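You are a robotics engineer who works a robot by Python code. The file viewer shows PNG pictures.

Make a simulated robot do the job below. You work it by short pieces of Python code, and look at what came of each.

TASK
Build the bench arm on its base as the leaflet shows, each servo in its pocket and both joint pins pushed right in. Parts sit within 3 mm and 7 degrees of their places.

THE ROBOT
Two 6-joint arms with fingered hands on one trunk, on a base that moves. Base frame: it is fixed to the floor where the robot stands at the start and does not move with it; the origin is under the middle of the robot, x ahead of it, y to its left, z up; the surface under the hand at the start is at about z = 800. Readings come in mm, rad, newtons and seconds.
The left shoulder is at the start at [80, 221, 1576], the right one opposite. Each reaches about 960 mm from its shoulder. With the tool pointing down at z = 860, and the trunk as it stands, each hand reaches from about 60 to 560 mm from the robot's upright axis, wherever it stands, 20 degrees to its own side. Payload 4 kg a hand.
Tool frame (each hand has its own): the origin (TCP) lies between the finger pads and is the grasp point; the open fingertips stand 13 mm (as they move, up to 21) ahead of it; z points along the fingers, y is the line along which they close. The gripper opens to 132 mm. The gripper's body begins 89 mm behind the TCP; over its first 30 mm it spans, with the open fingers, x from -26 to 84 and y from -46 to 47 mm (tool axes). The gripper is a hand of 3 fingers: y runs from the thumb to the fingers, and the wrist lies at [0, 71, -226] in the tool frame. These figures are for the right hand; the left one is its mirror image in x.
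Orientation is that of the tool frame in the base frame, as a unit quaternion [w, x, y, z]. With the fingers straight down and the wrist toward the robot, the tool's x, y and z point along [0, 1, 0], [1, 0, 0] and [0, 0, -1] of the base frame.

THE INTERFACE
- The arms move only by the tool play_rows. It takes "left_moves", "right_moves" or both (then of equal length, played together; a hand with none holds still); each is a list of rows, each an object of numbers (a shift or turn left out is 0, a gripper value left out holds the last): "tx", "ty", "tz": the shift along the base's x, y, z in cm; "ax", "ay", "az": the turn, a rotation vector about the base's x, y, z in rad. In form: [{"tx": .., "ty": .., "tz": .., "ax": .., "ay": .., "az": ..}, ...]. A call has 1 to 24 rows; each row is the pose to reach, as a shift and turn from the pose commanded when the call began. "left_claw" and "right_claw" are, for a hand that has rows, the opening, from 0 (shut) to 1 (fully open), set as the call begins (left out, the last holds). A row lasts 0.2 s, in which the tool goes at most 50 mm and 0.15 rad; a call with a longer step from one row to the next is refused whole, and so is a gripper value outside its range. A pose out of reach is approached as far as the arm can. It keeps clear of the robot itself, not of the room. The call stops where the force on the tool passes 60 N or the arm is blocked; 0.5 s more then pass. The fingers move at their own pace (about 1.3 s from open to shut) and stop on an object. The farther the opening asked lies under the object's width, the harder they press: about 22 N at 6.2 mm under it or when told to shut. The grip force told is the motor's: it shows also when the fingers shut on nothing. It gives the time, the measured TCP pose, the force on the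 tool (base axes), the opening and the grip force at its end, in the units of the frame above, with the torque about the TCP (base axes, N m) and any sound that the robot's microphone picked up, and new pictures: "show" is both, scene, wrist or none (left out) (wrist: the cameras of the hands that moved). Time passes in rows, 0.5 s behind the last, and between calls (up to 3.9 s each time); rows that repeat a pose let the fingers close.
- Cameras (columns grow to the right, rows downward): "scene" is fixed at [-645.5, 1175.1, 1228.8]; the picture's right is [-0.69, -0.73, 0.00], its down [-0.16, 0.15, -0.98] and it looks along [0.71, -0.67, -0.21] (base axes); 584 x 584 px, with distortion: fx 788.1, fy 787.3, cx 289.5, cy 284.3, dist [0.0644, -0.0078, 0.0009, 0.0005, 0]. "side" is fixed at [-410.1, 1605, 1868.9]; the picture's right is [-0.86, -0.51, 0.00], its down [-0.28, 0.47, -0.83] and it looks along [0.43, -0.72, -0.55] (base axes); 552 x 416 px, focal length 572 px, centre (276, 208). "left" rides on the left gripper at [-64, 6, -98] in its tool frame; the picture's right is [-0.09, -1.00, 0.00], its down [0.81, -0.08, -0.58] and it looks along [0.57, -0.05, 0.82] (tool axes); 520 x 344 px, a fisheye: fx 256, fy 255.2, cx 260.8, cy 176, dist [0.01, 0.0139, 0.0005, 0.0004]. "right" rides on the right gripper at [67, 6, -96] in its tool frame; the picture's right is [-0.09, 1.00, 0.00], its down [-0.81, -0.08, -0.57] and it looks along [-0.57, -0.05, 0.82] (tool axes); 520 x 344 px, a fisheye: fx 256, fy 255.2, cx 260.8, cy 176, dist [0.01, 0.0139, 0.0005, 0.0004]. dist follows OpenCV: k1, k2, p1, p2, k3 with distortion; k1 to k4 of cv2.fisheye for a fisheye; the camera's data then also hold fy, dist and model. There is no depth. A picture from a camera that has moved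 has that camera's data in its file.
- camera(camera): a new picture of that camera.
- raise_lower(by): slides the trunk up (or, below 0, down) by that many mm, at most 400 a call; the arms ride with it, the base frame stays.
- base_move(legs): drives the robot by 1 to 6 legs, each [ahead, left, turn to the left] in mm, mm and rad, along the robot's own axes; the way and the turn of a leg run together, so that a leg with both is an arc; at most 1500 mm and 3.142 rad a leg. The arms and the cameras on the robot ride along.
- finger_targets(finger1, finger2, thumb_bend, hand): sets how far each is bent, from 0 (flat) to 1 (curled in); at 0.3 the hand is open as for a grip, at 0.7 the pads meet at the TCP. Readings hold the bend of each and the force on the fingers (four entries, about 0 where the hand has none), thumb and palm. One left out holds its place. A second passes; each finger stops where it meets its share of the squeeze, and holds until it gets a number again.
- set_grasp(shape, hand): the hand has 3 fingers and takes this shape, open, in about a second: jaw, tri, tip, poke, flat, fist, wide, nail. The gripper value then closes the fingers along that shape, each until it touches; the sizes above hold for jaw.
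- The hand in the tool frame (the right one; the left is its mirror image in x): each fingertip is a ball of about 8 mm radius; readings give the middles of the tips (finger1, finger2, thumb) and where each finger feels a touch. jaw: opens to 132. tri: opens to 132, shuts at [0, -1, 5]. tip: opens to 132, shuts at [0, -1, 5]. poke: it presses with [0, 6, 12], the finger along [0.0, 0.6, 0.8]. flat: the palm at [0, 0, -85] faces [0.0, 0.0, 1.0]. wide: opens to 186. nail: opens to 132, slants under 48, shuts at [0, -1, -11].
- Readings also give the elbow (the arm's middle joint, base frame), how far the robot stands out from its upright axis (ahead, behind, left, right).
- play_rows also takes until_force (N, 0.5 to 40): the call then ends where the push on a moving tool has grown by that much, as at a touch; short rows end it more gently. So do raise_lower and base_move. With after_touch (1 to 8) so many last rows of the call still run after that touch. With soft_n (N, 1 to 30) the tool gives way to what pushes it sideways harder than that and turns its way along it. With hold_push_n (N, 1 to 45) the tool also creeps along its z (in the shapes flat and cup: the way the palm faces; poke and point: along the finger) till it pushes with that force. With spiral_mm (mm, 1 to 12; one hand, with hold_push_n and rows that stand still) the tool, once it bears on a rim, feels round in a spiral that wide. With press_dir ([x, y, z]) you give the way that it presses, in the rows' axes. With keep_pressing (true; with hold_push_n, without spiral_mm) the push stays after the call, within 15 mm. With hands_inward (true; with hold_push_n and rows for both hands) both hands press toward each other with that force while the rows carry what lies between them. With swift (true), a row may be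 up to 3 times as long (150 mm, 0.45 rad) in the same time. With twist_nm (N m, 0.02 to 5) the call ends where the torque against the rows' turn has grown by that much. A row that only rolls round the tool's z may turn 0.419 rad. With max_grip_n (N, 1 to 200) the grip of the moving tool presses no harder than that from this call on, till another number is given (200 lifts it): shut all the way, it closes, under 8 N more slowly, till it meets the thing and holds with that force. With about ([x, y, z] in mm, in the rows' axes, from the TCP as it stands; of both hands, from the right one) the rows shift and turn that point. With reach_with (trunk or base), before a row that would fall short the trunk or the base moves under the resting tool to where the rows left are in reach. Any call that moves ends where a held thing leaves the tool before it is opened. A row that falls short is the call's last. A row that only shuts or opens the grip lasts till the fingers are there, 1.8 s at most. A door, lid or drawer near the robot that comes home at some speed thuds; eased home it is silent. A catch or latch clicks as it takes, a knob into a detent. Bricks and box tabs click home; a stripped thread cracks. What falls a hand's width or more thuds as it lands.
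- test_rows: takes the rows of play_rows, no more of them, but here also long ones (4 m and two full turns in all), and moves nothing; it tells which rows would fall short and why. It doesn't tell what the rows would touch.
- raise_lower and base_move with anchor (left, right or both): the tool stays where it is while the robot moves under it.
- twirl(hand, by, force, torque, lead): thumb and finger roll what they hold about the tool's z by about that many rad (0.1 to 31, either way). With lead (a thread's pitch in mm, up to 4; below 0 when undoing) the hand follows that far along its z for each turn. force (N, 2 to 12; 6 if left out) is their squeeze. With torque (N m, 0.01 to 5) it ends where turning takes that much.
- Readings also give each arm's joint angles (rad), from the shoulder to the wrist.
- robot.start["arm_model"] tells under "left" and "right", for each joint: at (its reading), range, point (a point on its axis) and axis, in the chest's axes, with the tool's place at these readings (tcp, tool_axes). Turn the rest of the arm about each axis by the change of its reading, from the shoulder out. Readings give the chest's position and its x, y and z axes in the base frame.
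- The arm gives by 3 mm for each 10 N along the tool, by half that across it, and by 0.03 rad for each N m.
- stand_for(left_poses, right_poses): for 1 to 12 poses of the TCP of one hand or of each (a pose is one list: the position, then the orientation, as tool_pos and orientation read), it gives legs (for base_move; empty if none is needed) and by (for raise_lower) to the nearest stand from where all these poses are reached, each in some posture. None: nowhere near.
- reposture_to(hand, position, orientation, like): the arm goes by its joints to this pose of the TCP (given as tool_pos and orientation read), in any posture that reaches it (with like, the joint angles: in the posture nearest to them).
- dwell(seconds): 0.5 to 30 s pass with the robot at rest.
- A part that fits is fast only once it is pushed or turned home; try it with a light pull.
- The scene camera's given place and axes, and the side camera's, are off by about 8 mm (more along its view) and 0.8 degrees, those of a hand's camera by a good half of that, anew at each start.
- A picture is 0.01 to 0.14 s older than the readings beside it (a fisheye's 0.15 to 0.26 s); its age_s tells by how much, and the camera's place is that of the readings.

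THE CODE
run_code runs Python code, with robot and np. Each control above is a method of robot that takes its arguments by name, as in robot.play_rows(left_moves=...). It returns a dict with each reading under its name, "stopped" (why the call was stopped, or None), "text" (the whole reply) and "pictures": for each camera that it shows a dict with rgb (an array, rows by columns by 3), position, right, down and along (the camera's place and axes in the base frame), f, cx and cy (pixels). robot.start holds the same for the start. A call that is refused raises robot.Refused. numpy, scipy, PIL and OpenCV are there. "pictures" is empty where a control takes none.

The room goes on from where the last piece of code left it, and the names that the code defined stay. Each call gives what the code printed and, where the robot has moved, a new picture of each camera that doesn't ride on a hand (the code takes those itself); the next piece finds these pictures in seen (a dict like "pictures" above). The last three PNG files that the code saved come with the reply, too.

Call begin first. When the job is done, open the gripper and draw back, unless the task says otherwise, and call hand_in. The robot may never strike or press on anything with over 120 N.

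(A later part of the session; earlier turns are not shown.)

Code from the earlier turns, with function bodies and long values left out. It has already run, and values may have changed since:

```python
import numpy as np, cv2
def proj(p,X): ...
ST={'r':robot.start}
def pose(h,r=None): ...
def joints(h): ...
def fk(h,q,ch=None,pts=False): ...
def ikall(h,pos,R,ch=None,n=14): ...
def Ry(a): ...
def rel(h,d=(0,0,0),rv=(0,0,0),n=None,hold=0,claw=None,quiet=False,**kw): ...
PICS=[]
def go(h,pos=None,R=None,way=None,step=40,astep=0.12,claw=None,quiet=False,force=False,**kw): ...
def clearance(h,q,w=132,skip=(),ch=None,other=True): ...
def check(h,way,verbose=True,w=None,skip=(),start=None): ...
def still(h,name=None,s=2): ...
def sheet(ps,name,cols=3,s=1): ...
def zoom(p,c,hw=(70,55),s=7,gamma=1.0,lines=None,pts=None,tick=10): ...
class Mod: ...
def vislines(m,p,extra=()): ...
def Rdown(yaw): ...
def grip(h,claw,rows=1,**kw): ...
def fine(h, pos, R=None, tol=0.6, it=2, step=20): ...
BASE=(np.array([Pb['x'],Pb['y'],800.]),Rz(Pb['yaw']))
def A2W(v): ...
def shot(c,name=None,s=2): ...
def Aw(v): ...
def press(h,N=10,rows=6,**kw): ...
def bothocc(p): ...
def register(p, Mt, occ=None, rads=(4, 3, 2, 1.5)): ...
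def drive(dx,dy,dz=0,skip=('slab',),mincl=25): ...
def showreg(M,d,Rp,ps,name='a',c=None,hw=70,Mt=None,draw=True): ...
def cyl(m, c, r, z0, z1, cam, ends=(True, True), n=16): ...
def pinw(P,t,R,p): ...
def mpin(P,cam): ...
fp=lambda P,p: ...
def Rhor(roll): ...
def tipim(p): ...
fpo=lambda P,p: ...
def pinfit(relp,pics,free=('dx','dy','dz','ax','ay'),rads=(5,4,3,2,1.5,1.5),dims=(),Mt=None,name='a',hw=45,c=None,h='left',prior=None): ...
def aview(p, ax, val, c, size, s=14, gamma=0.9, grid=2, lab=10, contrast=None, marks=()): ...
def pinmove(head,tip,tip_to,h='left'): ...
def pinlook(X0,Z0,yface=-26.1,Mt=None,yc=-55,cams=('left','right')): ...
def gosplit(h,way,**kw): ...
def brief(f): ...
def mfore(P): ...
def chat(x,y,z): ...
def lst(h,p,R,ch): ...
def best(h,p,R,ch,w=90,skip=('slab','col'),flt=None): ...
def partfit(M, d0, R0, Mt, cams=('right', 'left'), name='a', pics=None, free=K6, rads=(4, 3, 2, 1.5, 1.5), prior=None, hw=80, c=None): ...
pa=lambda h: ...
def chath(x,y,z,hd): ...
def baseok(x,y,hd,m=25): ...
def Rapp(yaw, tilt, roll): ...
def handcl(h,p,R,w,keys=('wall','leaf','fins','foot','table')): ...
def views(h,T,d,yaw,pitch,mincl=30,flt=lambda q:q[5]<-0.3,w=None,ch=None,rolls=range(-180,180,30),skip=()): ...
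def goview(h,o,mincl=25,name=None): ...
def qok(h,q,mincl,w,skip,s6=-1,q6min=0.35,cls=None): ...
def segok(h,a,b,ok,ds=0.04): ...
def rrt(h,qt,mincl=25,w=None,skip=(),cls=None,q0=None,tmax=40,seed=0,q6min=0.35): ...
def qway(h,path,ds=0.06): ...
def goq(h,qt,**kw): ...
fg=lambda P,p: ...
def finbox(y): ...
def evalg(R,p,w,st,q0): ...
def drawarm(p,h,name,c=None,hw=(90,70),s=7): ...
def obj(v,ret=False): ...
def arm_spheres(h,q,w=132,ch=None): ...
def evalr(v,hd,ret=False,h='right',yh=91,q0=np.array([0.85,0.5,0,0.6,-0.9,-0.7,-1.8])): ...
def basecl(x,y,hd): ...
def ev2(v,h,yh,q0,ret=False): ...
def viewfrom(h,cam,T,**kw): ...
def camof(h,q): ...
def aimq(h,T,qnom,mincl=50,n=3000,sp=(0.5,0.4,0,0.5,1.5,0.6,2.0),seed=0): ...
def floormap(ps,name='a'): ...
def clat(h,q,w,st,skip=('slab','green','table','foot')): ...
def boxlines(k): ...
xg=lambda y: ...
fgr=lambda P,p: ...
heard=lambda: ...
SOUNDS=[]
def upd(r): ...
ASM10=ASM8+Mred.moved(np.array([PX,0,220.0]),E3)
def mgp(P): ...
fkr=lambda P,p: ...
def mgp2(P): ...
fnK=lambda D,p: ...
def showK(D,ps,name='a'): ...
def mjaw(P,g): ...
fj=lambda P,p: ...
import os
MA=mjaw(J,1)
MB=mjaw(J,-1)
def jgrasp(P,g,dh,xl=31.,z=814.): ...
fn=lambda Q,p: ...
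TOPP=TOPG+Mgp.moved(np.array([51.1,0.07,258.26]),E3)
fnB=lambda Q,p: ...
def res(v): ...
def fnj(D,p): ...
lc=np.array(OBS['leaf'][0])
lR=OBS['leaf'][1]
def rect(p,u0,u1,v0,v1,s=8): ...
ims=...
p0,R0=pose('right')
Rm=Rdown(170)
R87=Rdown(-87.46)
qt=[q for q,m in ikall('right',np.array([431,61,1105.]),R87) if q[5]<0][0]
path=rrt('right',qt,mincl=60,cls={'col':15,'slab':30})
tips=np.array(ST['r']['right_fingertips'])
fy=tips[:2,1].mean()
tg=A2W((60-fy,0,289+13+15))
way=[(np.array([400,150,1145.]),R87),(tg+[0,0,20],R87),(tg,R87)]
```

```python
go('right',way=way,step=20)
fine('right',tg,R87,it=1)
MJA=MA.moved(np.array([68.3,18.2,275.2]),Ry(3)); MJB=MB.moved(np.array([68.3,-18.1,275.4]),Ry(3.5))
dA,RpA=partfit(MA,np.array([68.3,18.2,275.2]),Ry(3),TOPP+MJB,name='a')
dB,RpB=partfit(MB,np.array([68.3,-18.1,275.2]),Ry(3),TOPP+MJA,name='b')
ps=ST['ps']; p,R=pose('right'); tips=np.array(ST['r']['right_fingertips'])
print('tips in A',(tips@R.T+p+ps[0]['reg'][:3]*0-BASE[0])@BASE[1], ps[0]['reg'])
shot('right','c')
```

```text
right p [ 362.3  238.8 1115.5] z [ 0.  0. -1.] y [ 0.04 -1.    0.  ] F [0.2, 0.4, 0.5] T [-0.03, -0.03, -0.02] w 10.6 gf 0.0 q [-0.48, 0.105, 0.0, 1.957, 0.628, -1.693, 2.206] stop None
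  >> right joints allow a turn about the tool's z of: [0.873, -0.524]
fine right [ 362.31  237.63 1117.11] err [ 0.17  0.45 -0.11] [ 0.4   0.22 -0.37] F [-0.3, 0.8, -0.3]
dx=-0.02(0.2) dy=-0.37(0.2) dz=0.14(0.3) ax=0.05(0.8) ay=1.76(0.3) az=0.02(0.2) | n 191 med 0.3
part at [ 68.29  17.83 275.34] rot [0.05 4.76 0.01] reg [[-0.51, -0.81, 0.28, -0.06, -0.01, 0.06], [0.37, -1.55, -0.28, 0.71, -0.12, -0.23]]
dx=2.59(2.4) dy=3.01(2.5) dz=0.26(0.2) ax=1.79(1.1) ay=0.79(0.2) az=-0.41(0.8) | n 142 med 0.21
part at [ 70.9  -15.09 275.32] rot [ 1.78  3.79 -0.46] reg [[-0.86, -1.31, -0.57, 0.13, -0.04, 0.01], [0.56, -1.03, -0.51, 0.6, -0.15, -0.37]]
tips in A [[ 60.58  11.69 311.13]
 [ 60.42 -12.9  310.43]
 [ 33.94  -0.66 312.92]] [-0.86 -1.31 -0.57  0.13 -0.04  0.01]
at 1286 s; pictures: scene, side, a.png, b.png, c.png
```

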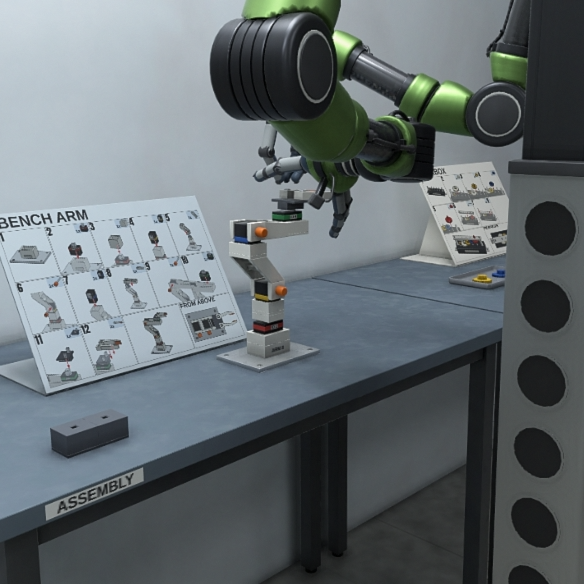

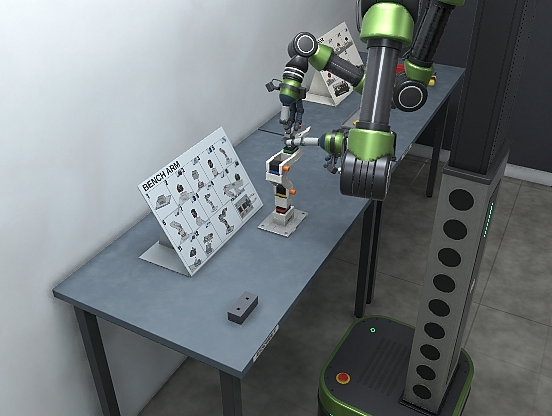

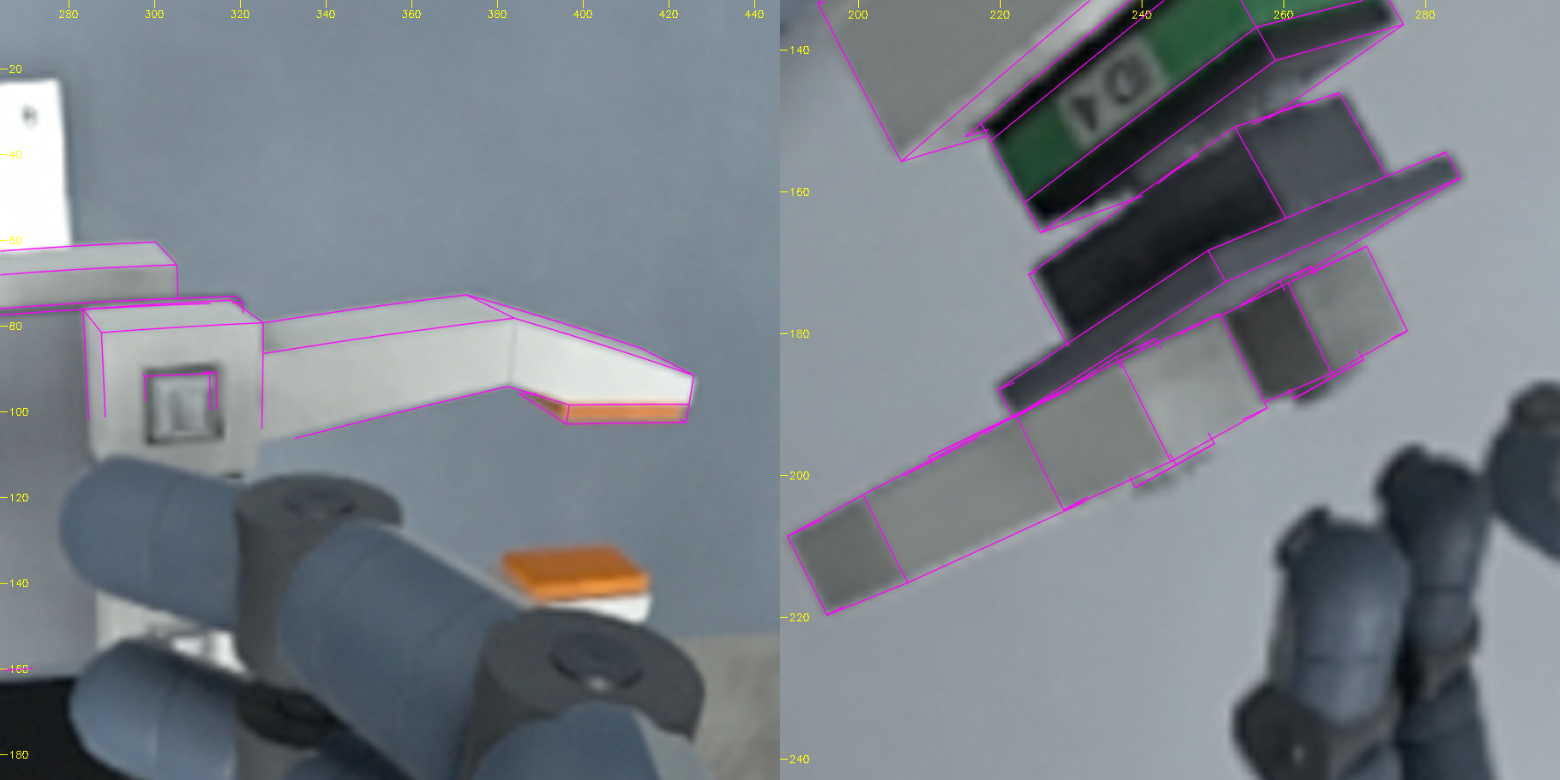

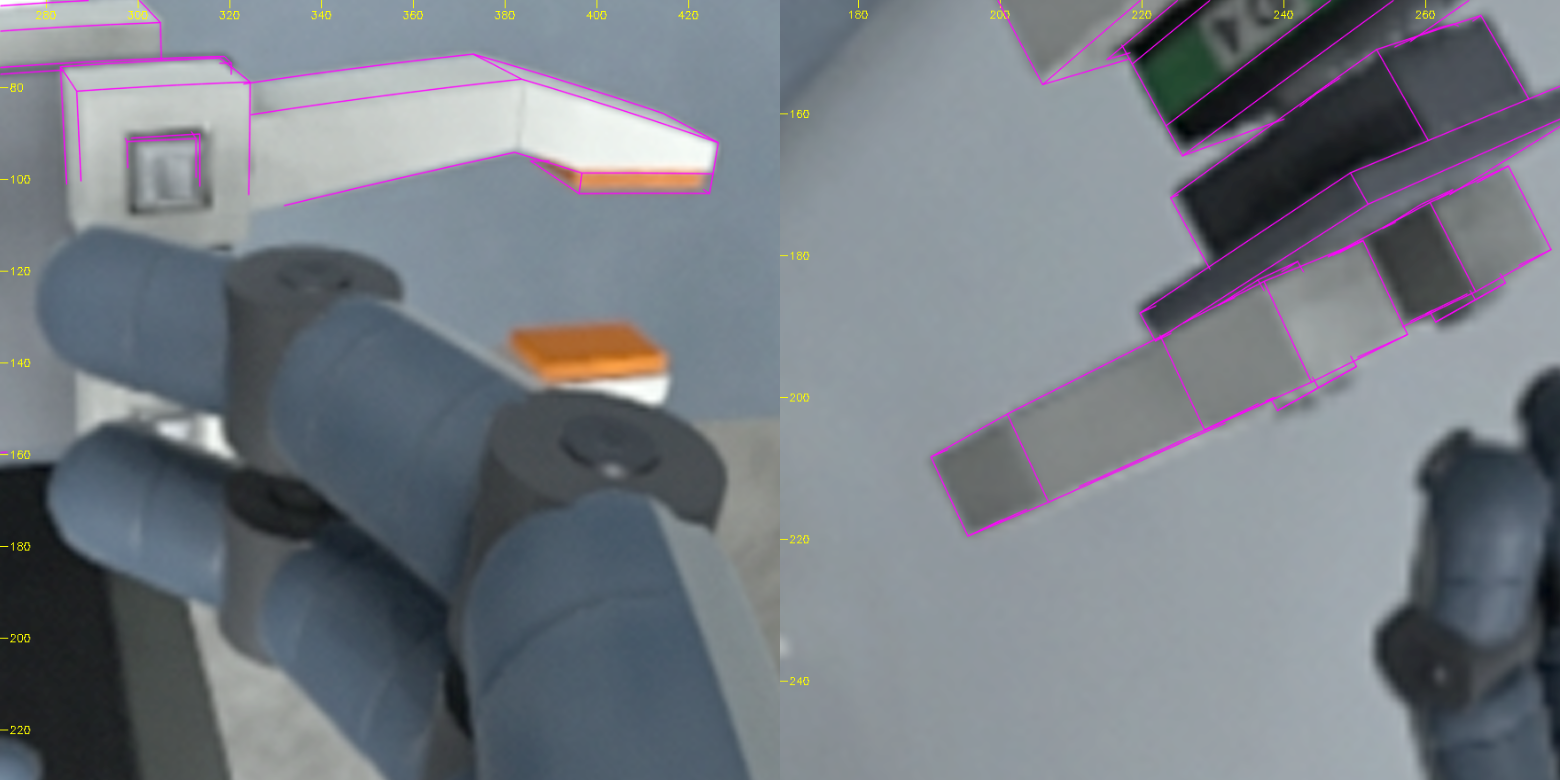

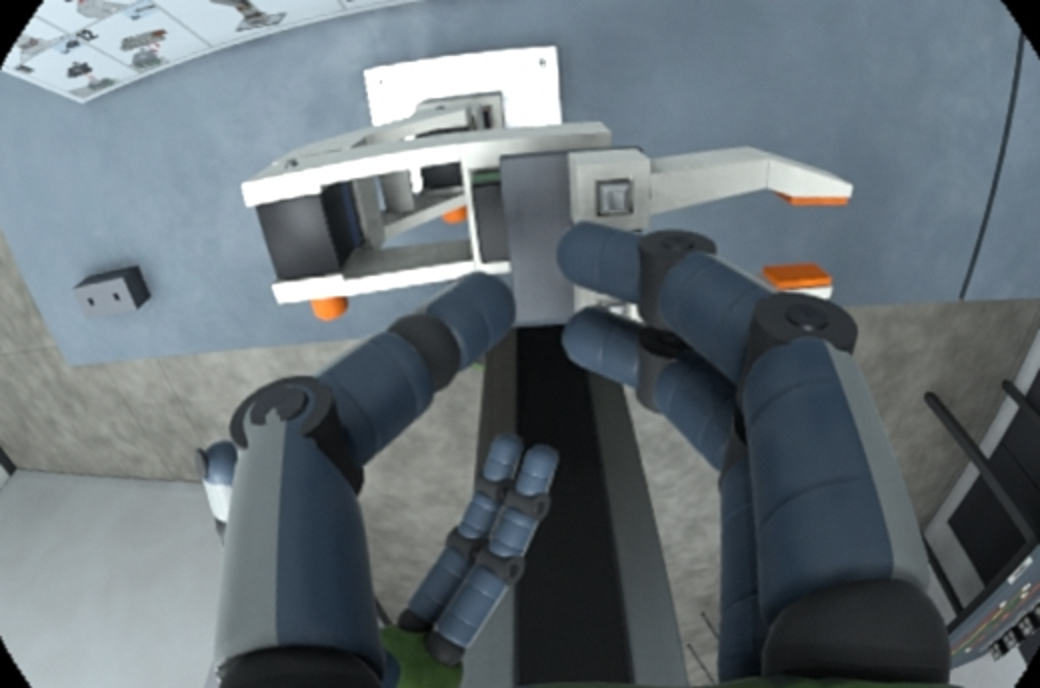

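```python
r=rel('right',Aw((-0.5,0.5,-18)),n=12,until_force=3)
print(pa('right'),ST['r']['right_finger forces'],ST['r']['right_touch'])
r=press('right',8,8)
print(pa('right'),ST['r']['right_finger forces'],ST['r']['right_touch'],ST['r']['right_fingertips'],SOUNDS)
pl=shot('left'); pr=shot('right')
sheet([zoom(pl,(240,185),hw=(60,60),s=7,gamma=0.9,tick=20),zoom(pr,(330,140),hw=(110,110),s=4,gamma=0.8,tick=20)],'a',cols=2)
```

```text
right p [ 361.9  238.4 1100. ] z [ 0.   -0.01 -1.  ] y [ 0.05 -1.    0.01] F [-1.3, 1.4, 1.3] T [-0.02, -0.02, 0.0] w 10.7 gf 0.0 q [-0.483, 0.087, 0.0, 1.927, 0.62, -1.656, 2.169] stop None
  >> right joints allow a turn about the tool's z of: [0.873, -0.524]
[ 46.71  -0.56 300.  ] [0.7, 0.8, 0.1, 0.0, 0.1, 0.1] [[11.6, 15.1, 13.3], [-12.1, 15.1, 13.1], None]
right p [ 362.3  238.7 1090.3] z [ 0.01 -0.01 -1.  ] y [ 0.05 -1.    0.01] F [0.3, 2.0, 3.5] T [-0.03, 0.03, -0.03] w 10.6 gf 0.1 q [-0.483, 0.079, 0.0, 1.913, 0.618, -1.639, 2.157] stop None
  mean [-0.06, 1.38, 2.32]
  >> right joints allow a turn about the tool's z of: [0.873, -0.524]
[ 46.43  -0.15 290.3 ] [1.7, 2.0, 0.0, 0.0, 0.0, 0.0] [[11.0, 22.3, 7.4], [-11.5, 21.9, 6.5], None] [[12.1, 13.1, 5.2], [-12.5, 12.8, 5.8], [-0.1, -13.6, 3.2]] []
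at 1292 s; pictures: scene, side, a.png
```

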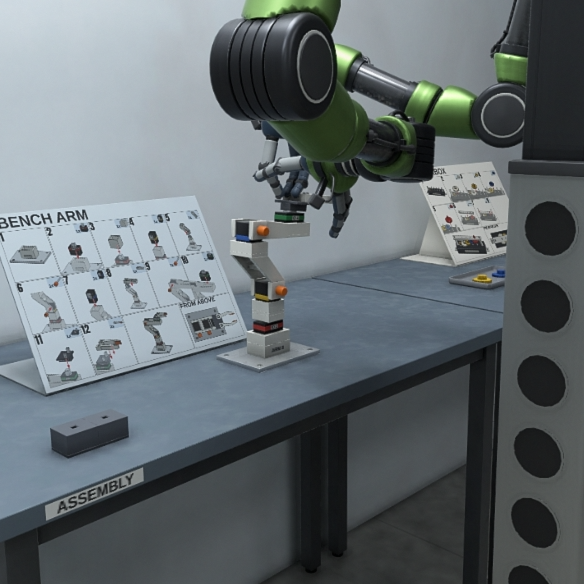

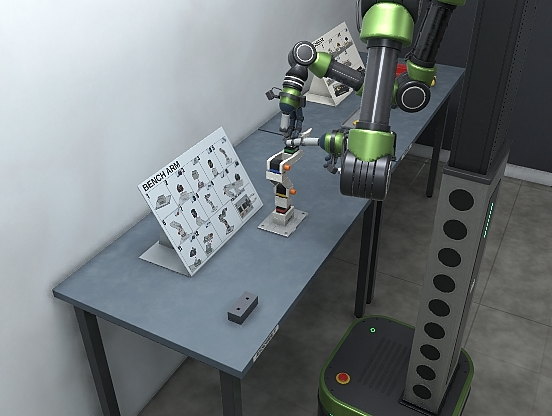

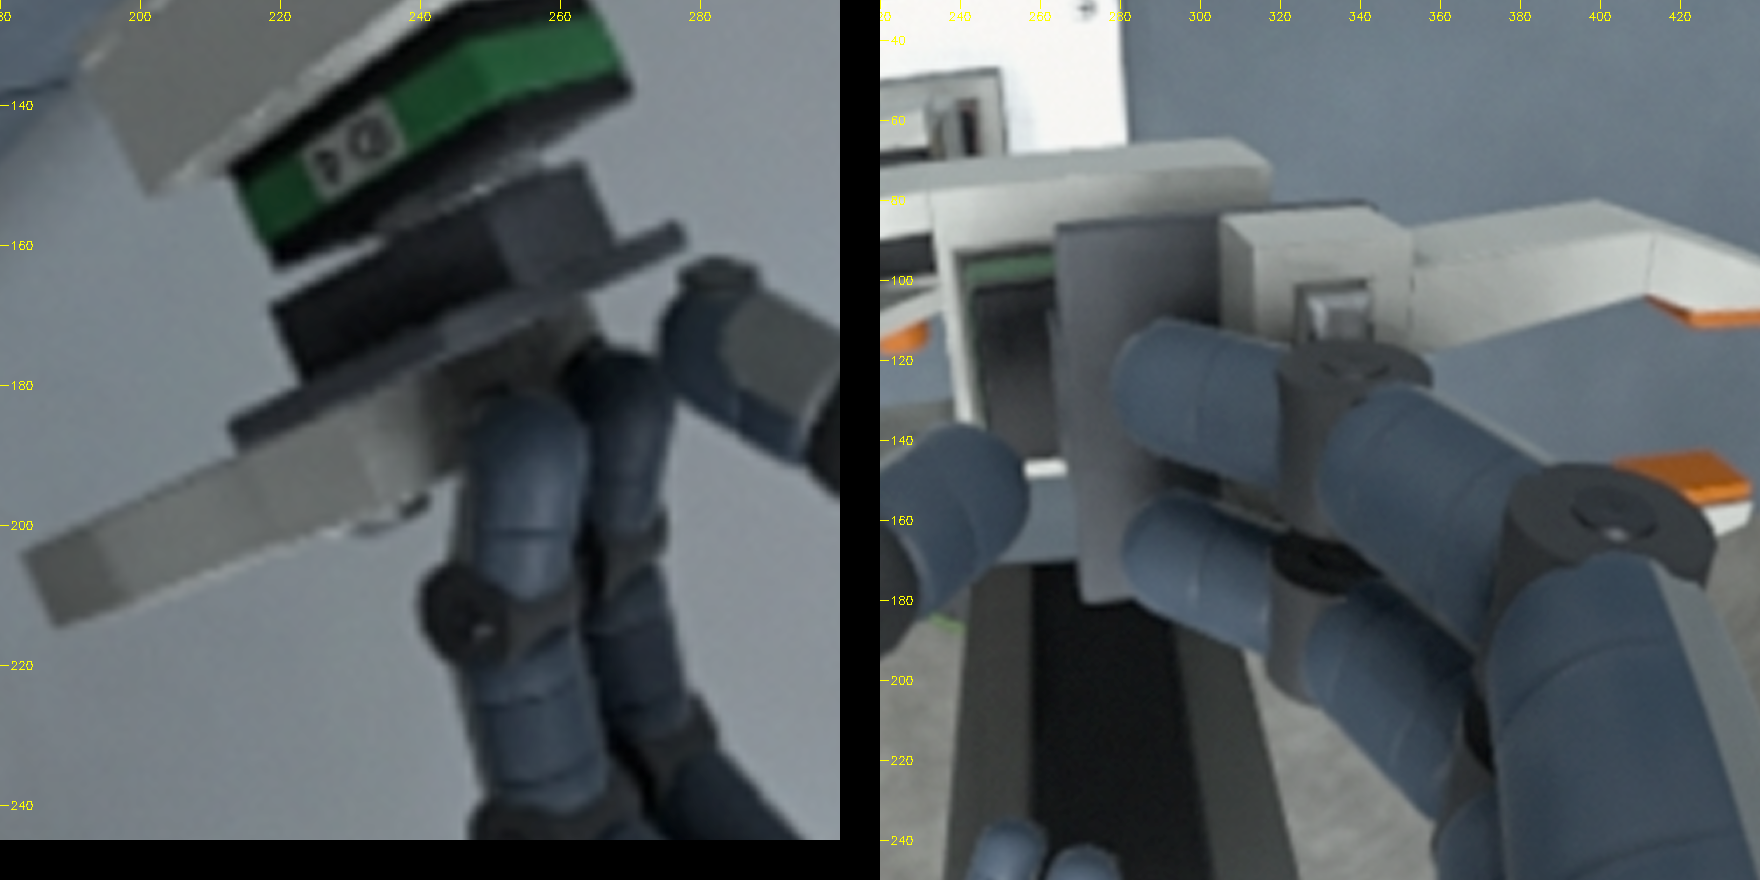

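```python
r=rel('right',Aw((-5,0,4)),n=8)
print(pa('right'),ST['r']['right_finger forces'])
r=rel('right',Aw((0,0,25)),n=10)
upd(robot.dwell(seconds=2))
pl=shot('left'); pr=shot('right')
MJA=MA.moved(np.array([68.3,18.2,275.3]),Ry(4.3)); MJB=MB.moved(np.array([68.3,-18.1,275.4]),Ry(4))
ALLM=TOPP+MJA+MJB
ims=[]
for p,cc,hw,s in ((pl,(255,150),(100,100),4),(pr,(280,110),(150,100),4)):
    ims.append(zoom(p,cc,hw=hw,s=s,gamma=0.85,tick=20,lines=vislines(ALLM.moved(*BASE)+bothocc(p),p)))
    print(register(p,ALLM)['reg'])
sheet(ims,'a',cols=2)
```

```text
right p [ 362.6  245.  1092.7] z [ 0.   -0.01 -1.  ] y [ 0.05 -1.    0.01] F [0.3, 1.1, 1.3] T [-0.05, -0.02, -0.02] w 11.0 gf 0.1 q [-0.494, 0.087, 0.0, 1.909, 0.614, -1.639, 2.168] stop None
  >> right joints allow a turn about the tool's z of: [0.873, -0.524]
[ 40.15   0.43 292.7 ] [0.0, 1.3, 0.0, 0.0, 0.0, 0.1]
right p [ 362.2  242.3 1119. ] z [ 0.   -0.01 -1.  ] y [ 0.05 -1.    0.01] F [-0.7, 0.1, 0.3] T [0.0, 0.0, 0.01] w 10.9 gf 0.0 q [-0.494, 0.112, 0.0, 1.958, 0.62, -1.696, 2.21] stop None
  >> right joints allow a turn about the tool's z of: [0.698, -0.524]
[ 0.89 -0.85 -0.74  0.58 -0.22 -0.48]
[-1.01 -1.02 -0.59 -0.   -0.22 -0.01]
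at 1300 s; pictures: scene, side
```

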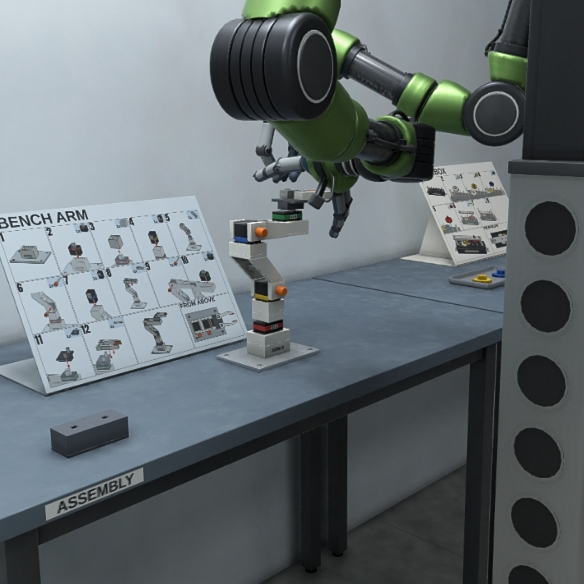

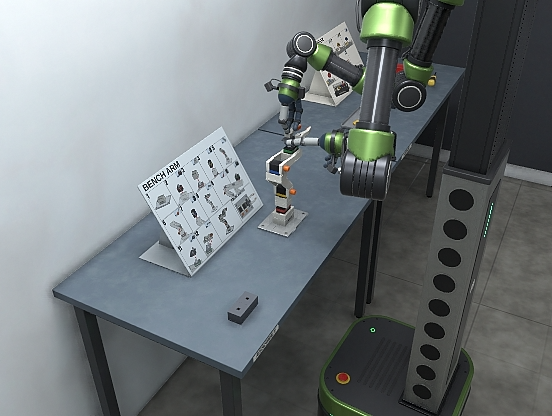

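```python
print([i.shape for i in ims], os.getcwd())
sheet(ims,'b',cols=2)
```

```text
[(800, 800, 3), (800, 1200, 3)] /workdir/runs/start0
at 1300 s; pictures: none, as the robot has not moved
```

```python
import time
print([(f,round(time.time()-os.path.getmtime(f)),os.path.getsize(f)) for f in os.listdir('.') if f.endswith('.png')])
from PIL import Image
Image.fromarray(np.hstack(ims)).resize((1600,640)).save('d.png')
```

```text
[('a1.png', 8188, 502842), ('a2.png', 8188, 513976), ('a.png', 19, 1175700), ('c.png', 81, 527639), ('scene.png', 8436, 1123182), ('a0.png', 8189, 535667), ('left.png', 8440, 553608), ('side.png', 8401, 1166204), ('b.png', 8, 1175700), ('right.png', 8438, 509982)]
at 1300 s; pictures: d.png
```

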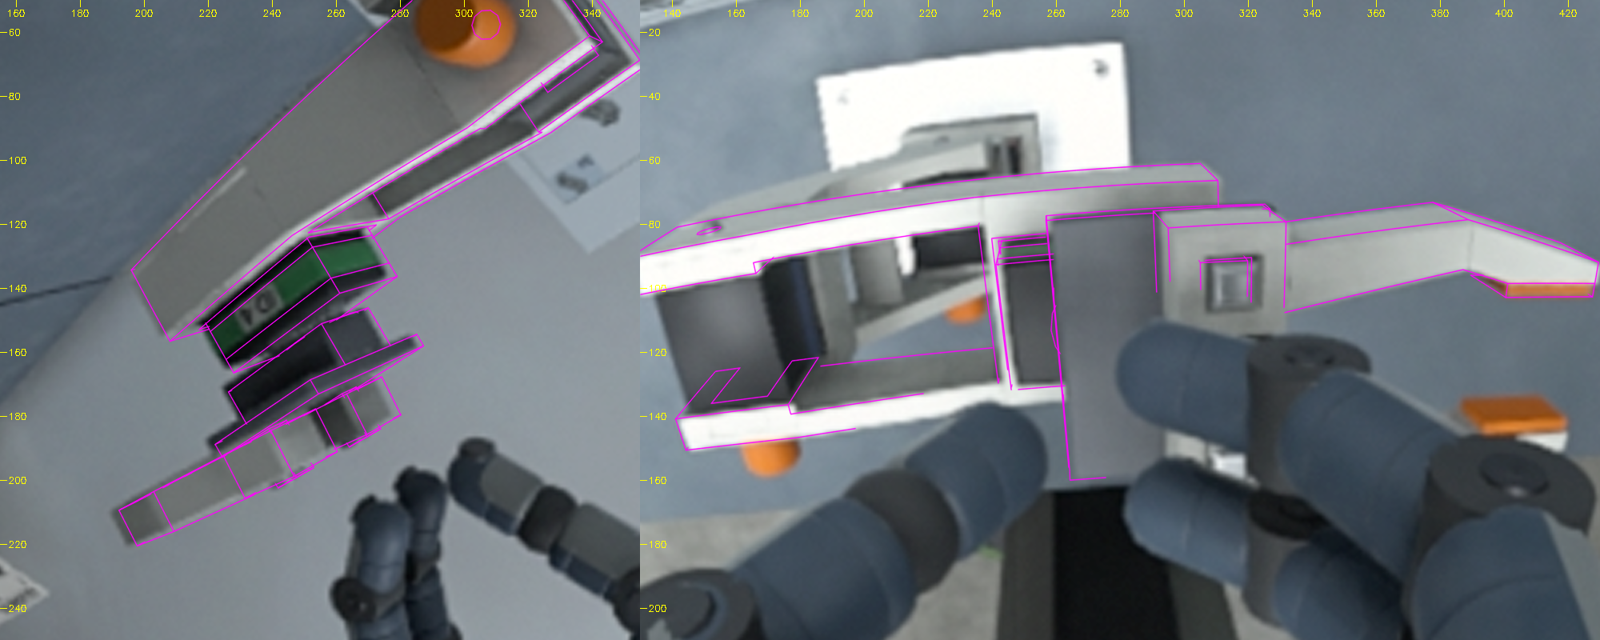

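```python
p0,R0=pose('right')
way=[(p0+[0,0,25],R0),(np.array([400,150,1145.]),R0),(np.array([431,61,1105.]),R0)]
print(check('right',way,True,w=11))
go('right',way=way)
grip('right',1.0,6,max_grip_n=200)
for T,dd,yaw,pitch in ((A2W((-25,-34,177)),175,-87.5,0),(A2W((-25,-34,177)),175,-87.5,-15),(A2W((-25,-34,177)),175,-87.5,15),(A2W((-25,-34,177)),200,-87.5,30)):
    o=views('left',T,dd,yaw,pitch,mincl=30)
    print(pitch,[(round(v[0],1),v[1],np.round(v[2][0]).tolist(),np.round(v[3],2).tolist(),v[4],round(v[5])) for v in o[:3]])
```

```text
check right err 0.0 margin 0.08 q [-0.02  0.16  0.    1.85  0.75 -1.92  1.84] {'greenA': 60, 'gpA': 38, 'jawA': 29, 'jawB': 39}
(4.7886376851148896e-08, 0.08495227041781295, array([-0.02,  0.16,  0.  ,  1.85,  0.75, -1.92,  1.84]))
right p [ 432.2   61.4 1105.8] z [ 0.  0. -1.] y [ 0.05 -1.   -0.  ] F [-1.0, -0.8, 0.0] T [-0.02, -0.01, -0.01] w 10.9 gf 0.0 q [-0.016, 0.152, 0.0, 1.862, 0.754, -1.925, 1.838] stop None
  >> right joints allow a turn about the tool's z of: [1.222, 0.0]
right p [ 432.1   61.5 1105.9] z [ 0. -0. -1.] y [ 0.05 -1.    0.  ] F [0.1, 0.3, 0.0] T [-0.03, 0.02, -0.03] w 130.4 gf 0.1 q [-0.017, 0.152, 0.0, 1.862, 0.752, -1.925, 1.838] stop None
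  tips [[12.2, 75.0, 5.7], [-12.2, 73.8, 5.6], [0.6, -75.8, 4.1]] ff [0.1, 0.0, 0.0, 0.1, 0.1, 0.1]
  >> right joints allow a turn about the tool's z of: [1.222, 0.0]
0 []
-15 []
15 []
30 [(6.1, -30, [320.0, 377.0, 1018.0], [0.14, -0.19, 0.0, 1.95, 0.29, -1.42, -2.84], 'box', 31), (6.2, -60, [321.0, 377.0, 1019.0], [0.15, 0.0, 0.0, 1.7, 0.21, -1.75, -2.5], 'head2', 36)]
at 1304 s; pictures: scene, side
```

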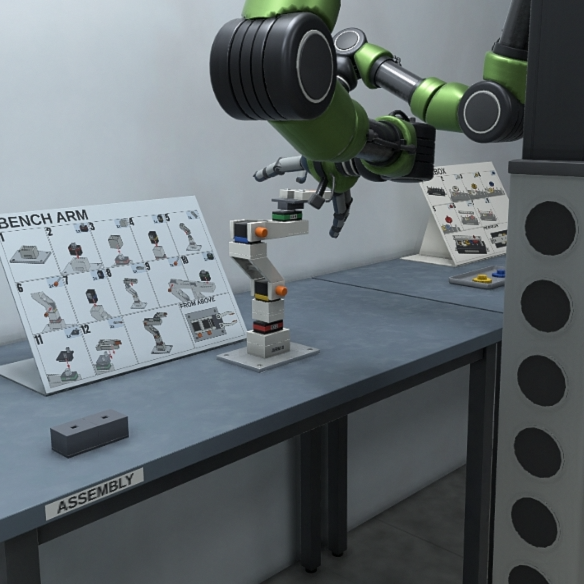

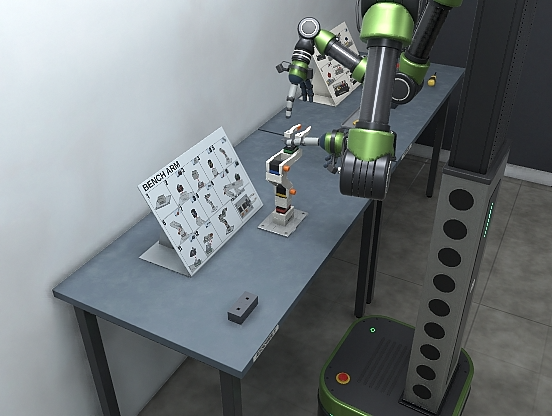

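```python
T=A2W((-25,-34,177))
for h,dd,yaw,pitch in (('left',225,-87.5,25),('left',225,-87.5,35),('left',240,-87.5,15),('right',230,92.5,0),('right',230,92.5,15),('right',260,92.5,15),('right',260,92.5,0)):
    o=views(h,T,dd,yaw,pitch,mincl=35)
    print(h,dd,pitch,[(round(v[0],1),v[1],np.round(v[2][0]).tolist(),np.round(v[3],2).tolist(),v[4],round(v[5])) for v in o[:3]])
```

```text
left 225 25 [(6.6, -60, [320.0, 403.0, 1024.0], [0.26, 0.02, 0.0, 1.67, 0.29, -1.77, -2.6], 'head2', 52)]
left 225 35 [(5.9, -30, [319.0, 394.0, 1039.0], [0.14, -0.18, 0.0, 2.02, 0.2, -1.49, -2.83], 'box', 50), (6.1, -60, [320.0, 394.0, 1039.0], [0.15, 0.01, 0.0, 1.78, 0.12, -1.82, -2.5], 'head2', 52)]
left 240 15 [(7.1, -60, [319.0, 424.0, 1010.0], [0.39, 0.06, 0.0, 1.51, 0.44, -1.75, -2.73], 'foreA', 67), (8.5, 0, [318.0, 425.0, 1008.0], [0.57, -0.29, 0.0, 1.86, 0.96, -1.29, 2.64], 'col', 39)]
right 230 0 []
right 230 15 []
right 260 15 []
right 260 0 []
at 1304 s; pictures: none, as the robot has not moved
```

```python
o=views('left',T,225,-87.5,25,mincl=35)
path=rrt('left',o[0][3],mincl=45,cls={'col':15})
print(None if path is None else [(np.round(fk('left',q)[0]).tolist(),np.round(q,2).tolist()) for q in path])
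for a,b in zip(path[:-1],path[1:]):
    gosplit('left',qway('left',[a,b])); e=np.abs(joints('left')-b).max(); print(e)
    assert e<0.12
pl=still('left','a')
print((np.array(pl['position'])-BASE[0])@BASE[1])
ims=[]
for X0,Z0 in ((-45.5,230.2),(0,123.8)):
    uv=proj(pl,A2W((X0,-30,Z0))[None])[0]
    ims.append(zoom(pl,uv,hw=(40,40),s=9,gamma=0.8,tick=10))
sheet(ims,'b',cols=2)
```

```text
[([266.0, 292.0, 1085.0], [-1.32, -0.66, 0.0, 2.05, -1.52, -1.54, -0.72]), ([251.0, 449.0, 1063.0], [-0.9, -0.66, 0.0, 2.11, -1.42, -1.56, -1.47]), ([323.0, 476.0, 1010.0], [0.25, -0.02, 0.0, 1.77, -0.06, -1.67, -2.68]), ([320.0, 403.0, 1024.0], [0.26, 0.02, 0.0, 1.67, 0.29, -1.77, -2.6])]
left p [ 249.6  446.1 1064. ] z [ 0.51  0.42 -0.75] y [-0.6  -0.46 -0.66] F [0.1, -1.0, -1.1] T [0.0, -0.01, 0.01] w 132.3 gf 0.0 q [-0.932, -0.667, 0.0, 2.117, -1.415, -1.587, -1.47] stop None
  >> left joints allow a turn about the tool's z of: [1.047, -0.698]
0.029131870402040905
left p [ 324.   478.4 1010.2] z [-0.43 -0.35 -0.83] y [-0.63 -0.55  0.55] F [-0.3, 1.0, 0.5] T [0.01, 0.01, -0.01] w 132.3 gf 0.0 q [0.251, -0.024, 0.0, 1.794, -0.063, -1.674, -2.695] stop None
  >> left joints allow a turn about the tool's z of: [0.349, -0.698]
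0.01969333826602626
left p [ 323.   400.5 1021.6] z [-0.47 -0.64 -0.6 ] y [-0.55 -0.32  0.77] F [0.4, 0.1, -0.1] T [0.01, 0.0, 0.01] w 132.3 gf 0.2 q [0.257, 0.009, 0.0, 1.688, 0.286, -1.768, -2.59] stop None
  >> left joints allow a turn about the tool's z of: [0.349, -0.524]
0.018915297166587575
[-226.74  -32.48  271.09]
at 1315 s; pictures: scene, side, a.png, b.png
```

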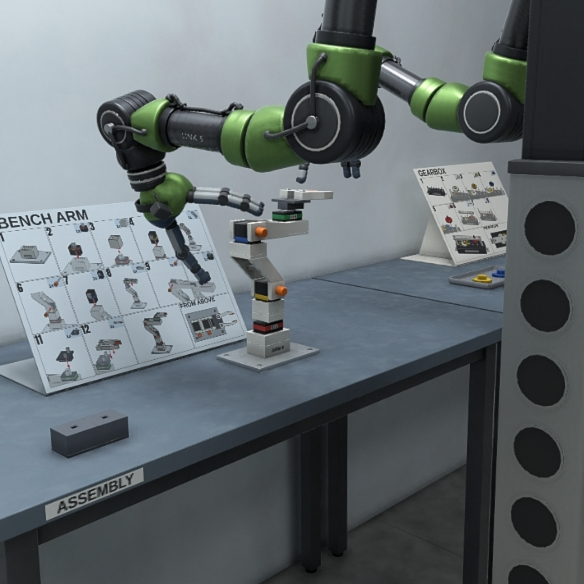

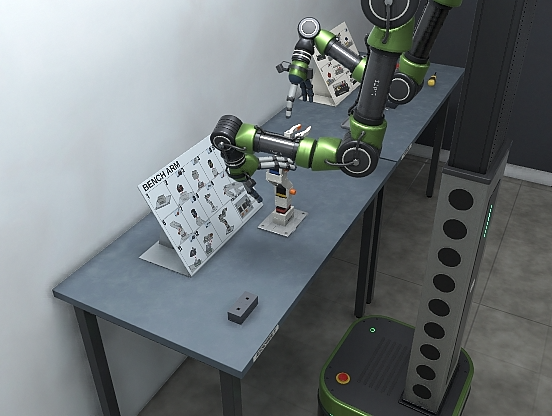

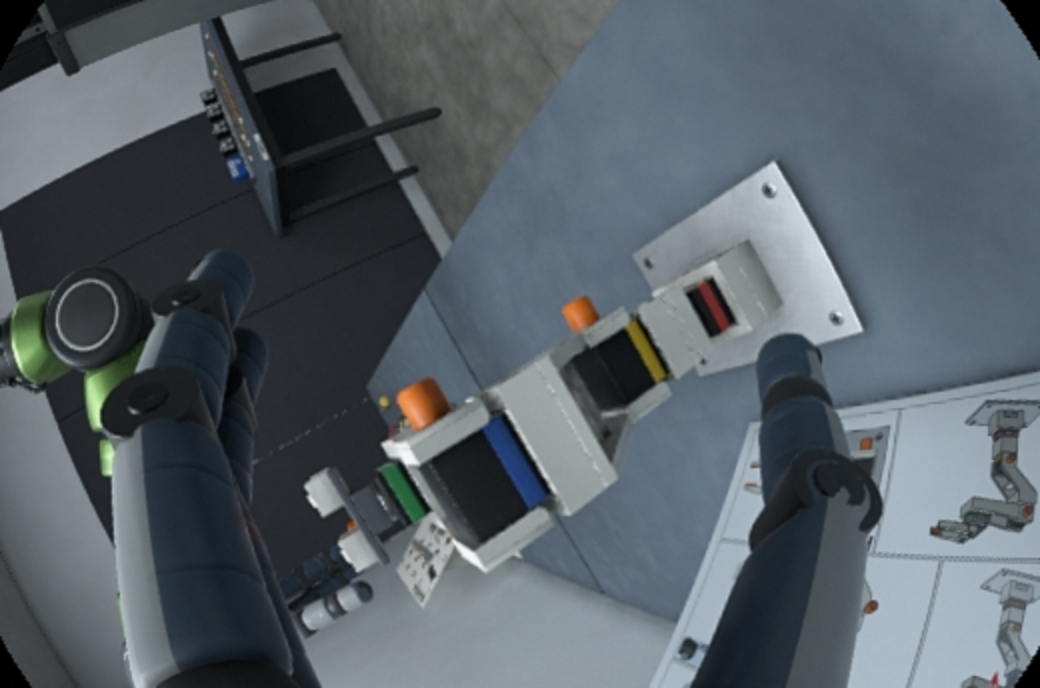

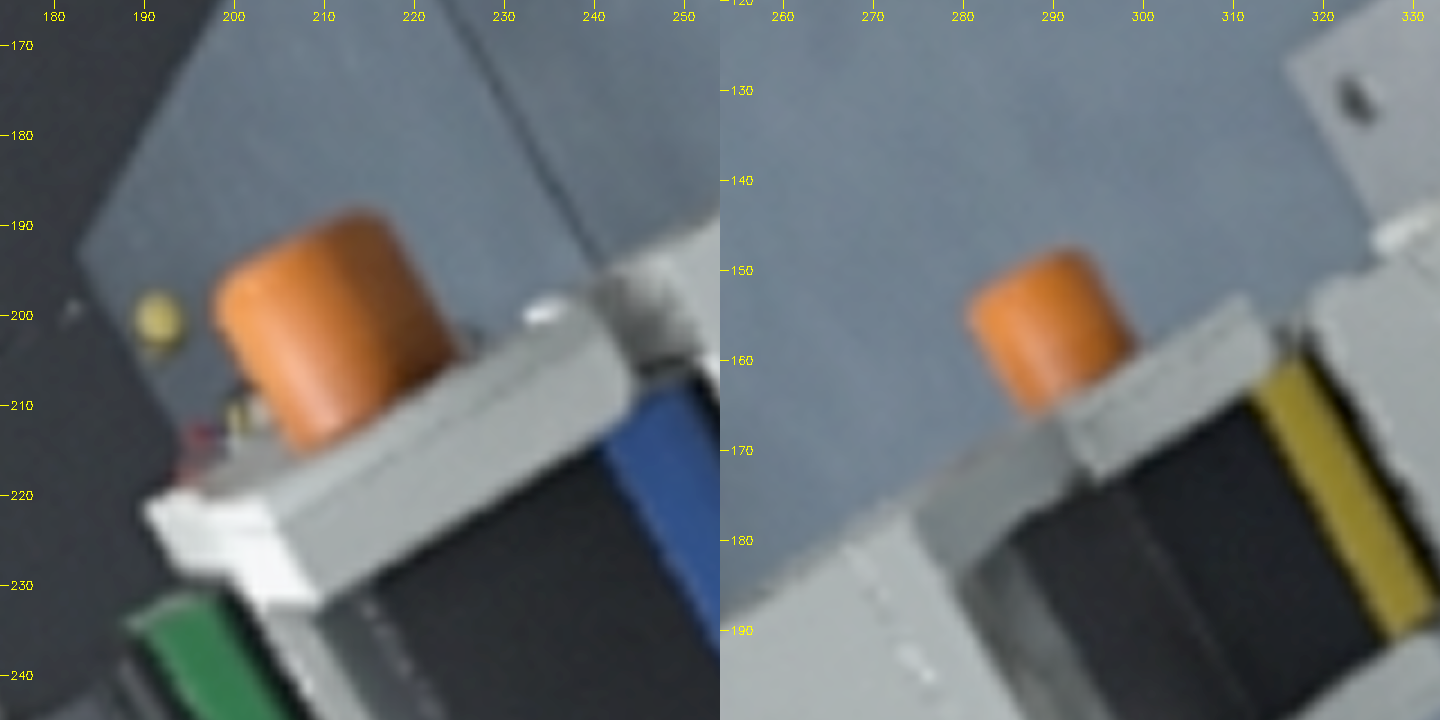

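```python
pr_=register(pl,ASM10); print(pr_['reg'])
def ring(X0,Z0,Y,r): 
    a=np.linspace(0,2*np.pi,25); return np.array([A2W((X0+r*np.cos(t),Y,Z0+r*np.sin(t))) for t in a])
m=ASM10.moved(*BASE)
ims=[]
for X0,Z0 in ((-45.5,230.2),(0,123.8)):
    mm=Mod()
    for Y in (-26.2,-41.2):
        P=ring(X0,Z0,Y,7.5)
        for a,b in zip(P[:-1],P[1:]): mm.edge(a,b)
    uv=proj(pr_,A2W((X0,-30,Z0))[None])[0]
    ims.append(zoom(pr_,uv,hw=(30,30),s=12,gamma=0.8,tick=10,lines=vislines(m+mm,pr_)))
sheet(ims,'b',cols=2)
```

```text
[ 0.97 -1.56  1.15  0.28  0.13 -0.16]
at 1315 s; pictures: b.png
```

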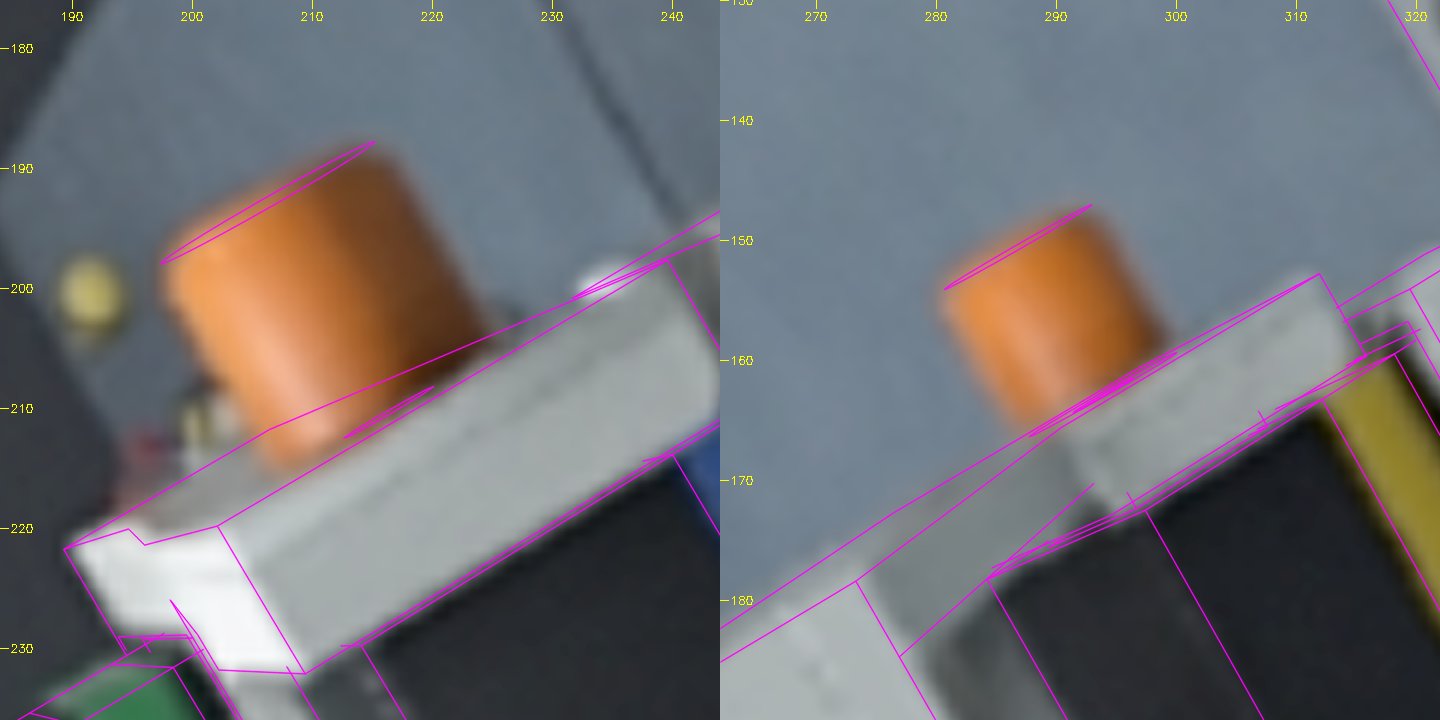

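```python
p0,R0=pose('left')
way=[(p0+np.array([-5,70,15.]),R0)]
print(check('left',way,True))
go('left',way=way)
qL=np.array([0.45,-0.2,0,2.1,0.3,-1.4,-2.4]); print(np.round(fk('left',qL)[0]),{k:round(v) for k,v in clearance('left',qL,132).items() if v<160})
qR=np.array([-0.45,-0.1,0,2.15,0.6,-1.7,1.8]); qR[0]=0.35; print(np.round(fk('right',qR)[0]),{k:round(v) for k,v in clearance('right',qR,132).items() if v<160})
for h,q in (('left',qL),('right',qR)):
    pth=rrt(h,q,mincl=50,cls={'col':15}); print(h,None if pth is None else [np.round(fk(h,x)[0]).tolist() for x in pth])
```

```text
check left err 0.0 margin 0.16 q [ 0.43  0.07  0.    1.65  0.28 -1.84 -2.75] {}
(1.720675081940535e-12, 0.16397151470552584, array([ 0.43,  0.07,  0.  ,  1.65,  0.28, -1.84, -2.75]))
left p [ 317.1  472.2 1037.8] z [-0.47 -0.65 -0.6 ] y [-0.55 -0.32  0.77] F [-0.3, -0.1, -0.8] T [0.0, -0.02, 0.01] w 132.3 gf 0.1 q [0.431, 0.061, 0.0, 1.672, 0.274, -1.854, -2.749] stop None
  >> left joints allow a turn about the tool's z of: [0.175, -0.524]
[ 370.  457. 1087.] {'leaf': 145, 'col': 71, 'box': 107, 'strut': 127, 'blueA': 86, 'foreA': 81, 'head2': 91, 'fins': 124, 'greenA': 142, 'gpA': 148}
[ 388. -104. 1107.] {'col': 107}
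left [[314.0, 470.0, 1040.0], [370.0, 457.0, 1087.0]]
start not ok {'jawA': 21, 'jawB': 57}
right [[429.0, 60.0, 1106.0], [512.0, 61.0, 1350.0], [388.0, -104.0, 1107.0]]
at 1316 s; pictures: scene, side
```

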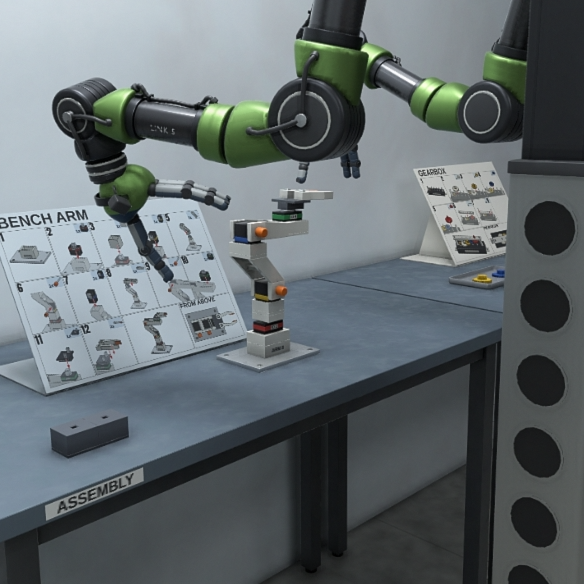

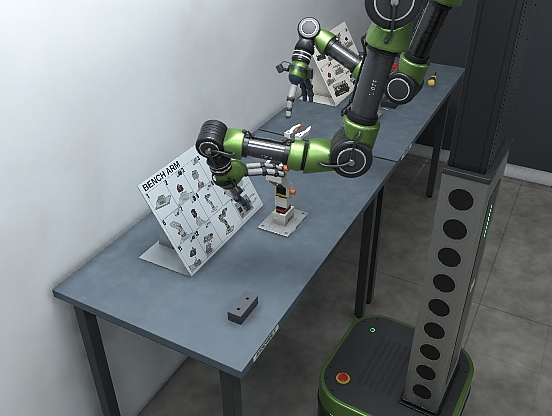

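```python
qr0=joints('right'); qr1=qr0+np.array([0.42,0,0,0.1,0,0.1,0])
ql0=joints('left'); ql1=ql0+np.array([0.35,0,0,0.3,0,0.2,0.2])
for h,a,b in (('right',qr0,qr1),('left',ql0,ql1)):
    for t in np.linspace(0,1,6):
        q=a+(b-a)*t; c=clearance(h,q,132); print(h,np.round(fk(h,q)[0]),sorted([(round(v),k) for k,v in c.items()])[:3])
```

```text
right [ 429.   60. 1106.] [(21, 'jawA'), (57, 'jawB'), (71, 'gpA')]
right [ 440.   25. 1113.] [(55, 'jawA'), (85, 'jawB'), (111, 'gpA')]
right [ 448.  -10. 1120.] [(93, 'jawA'), (118, 'jawB'), (134, 'col')]
right [ 454.  -47. 1128.] [(132, 'jawA'), (135, 'col'), (154, 'jawB')]
right [ 455.  -85. 1136.] [(136, 'col'), (171, 'jawA'), (190, 'jawB')]
right [ 454. -123. 1144.] [(136, 'col'), (211, 'jawA'), (227, 'jawB')]
left [ 314.  470. 1040.] [(106, 'foreA'), (111, 'blueA'), (111, 'head2')]
left [ 330.  496. 1051.] [(120, 'foreA'), (122, 'fins'), (124, 'blueA')]
left [ 343.  525. 1065.] [(119, 'fins'), (128, 'col'), (140, 'foreA')]
left [ 353.  555. 1081.] [(120, 'fins'), (128, 'col'), (153, 'leaf')]
left [ 359.  587. 1099.] [(128, 'col'), (137, 'fins'), (160, 'leaf')]
left [ 362.  620. 1120.] [(128, 'col'), (168, 'fins'), (172, 'leaf')]
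at 1316 s; pictures: none, as the robot has not moved
```

```python
gosplit('right',qway('right',[qr0,qr1]))
gosplit('left',qway('left',[ql0,ql1]))
drive(-150,0,0,mincl=80)
upd(robot.dwell(seconds=8))
S1=shot('scene'); S2=shot('side')
print(SOUNDS, ST['r']['left_gripper_width'],ST['r']['right_gripper_width'])
S0=robot.start['pictures']
ims=[zoom(S1,(280,275),hw=(80,105),s=4,gamma=0.9,tick=40),zoom(S2,(285,180),hw=(46,60),s=7,gamma=0.9,tick=40)]
sheet(ims,'a',cols=2)
sheet([S0['scene']['rgb'],S1['rgb'],S0['side']['rgb'],S2['rgb']],'b',cols=2)
```

```text
right p [ 452.4 -121.8 1141.8] z [ 0.17 -0.05 -0.98] y [-0.41 -0.91 -0.03] F [0.1, -0.1, 0.3] T [-0.03, 0.0, 0.0] w 130.4 gf 0.0 q [0.41, 0.141, 0.0, 1.976, 0.756, -1.829, 1.834] stop None
  >> right joints allow a turn about the tool's z of: [1.222, -0.175]
left p [ 361.1  619.2 1120. ] z [ 0.19 -0.57 -0.8 ] y [-0.46 -0.77  0.44] F [0.6, 0.5, 0.5] T [-0.02, 0.01, 0.02] w 132.3 gf 0.2 q [0.784, 0.051, 0.0, 1.988, 0.278, -1.66, -2.552] stop None
  >> left joints allow a turn about the tool's z of: [0.349, -0.698]
{}
[-219.6, 207.3, -0.002] [-212.5, 206.4, 1584.3] None [-836.0, 4.0]
left p [ 211.8  619.2 1120.3] z [ 0.19 -0.57 -0.8 ] y [-0.47 -0.77  0.44] F [-0.1, 0.5, 0.5] T [-0.01, -0.02, 0.02] w 132.3 gf 0.1 q [0.784, 0.051, 0.0, 1.988, 0.279, -1.655, -2.552] stop None
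right p [ 304.3 -121.8 1141.7] z [ 0.17 -0.05 -0.98] y [-0.42 -0.91 -0.03] F [0.3, -0.7, 1.5] T [0.01, -0.02, 0.0] w 130.4 gf 0.0 q [0.408, 0.143, 0.0, 1.974, 0.754, -1.827, 1.836] stop None
[] 132.3 130.4
at 1332 s; pictures: scene, side, a.png, b.png
```

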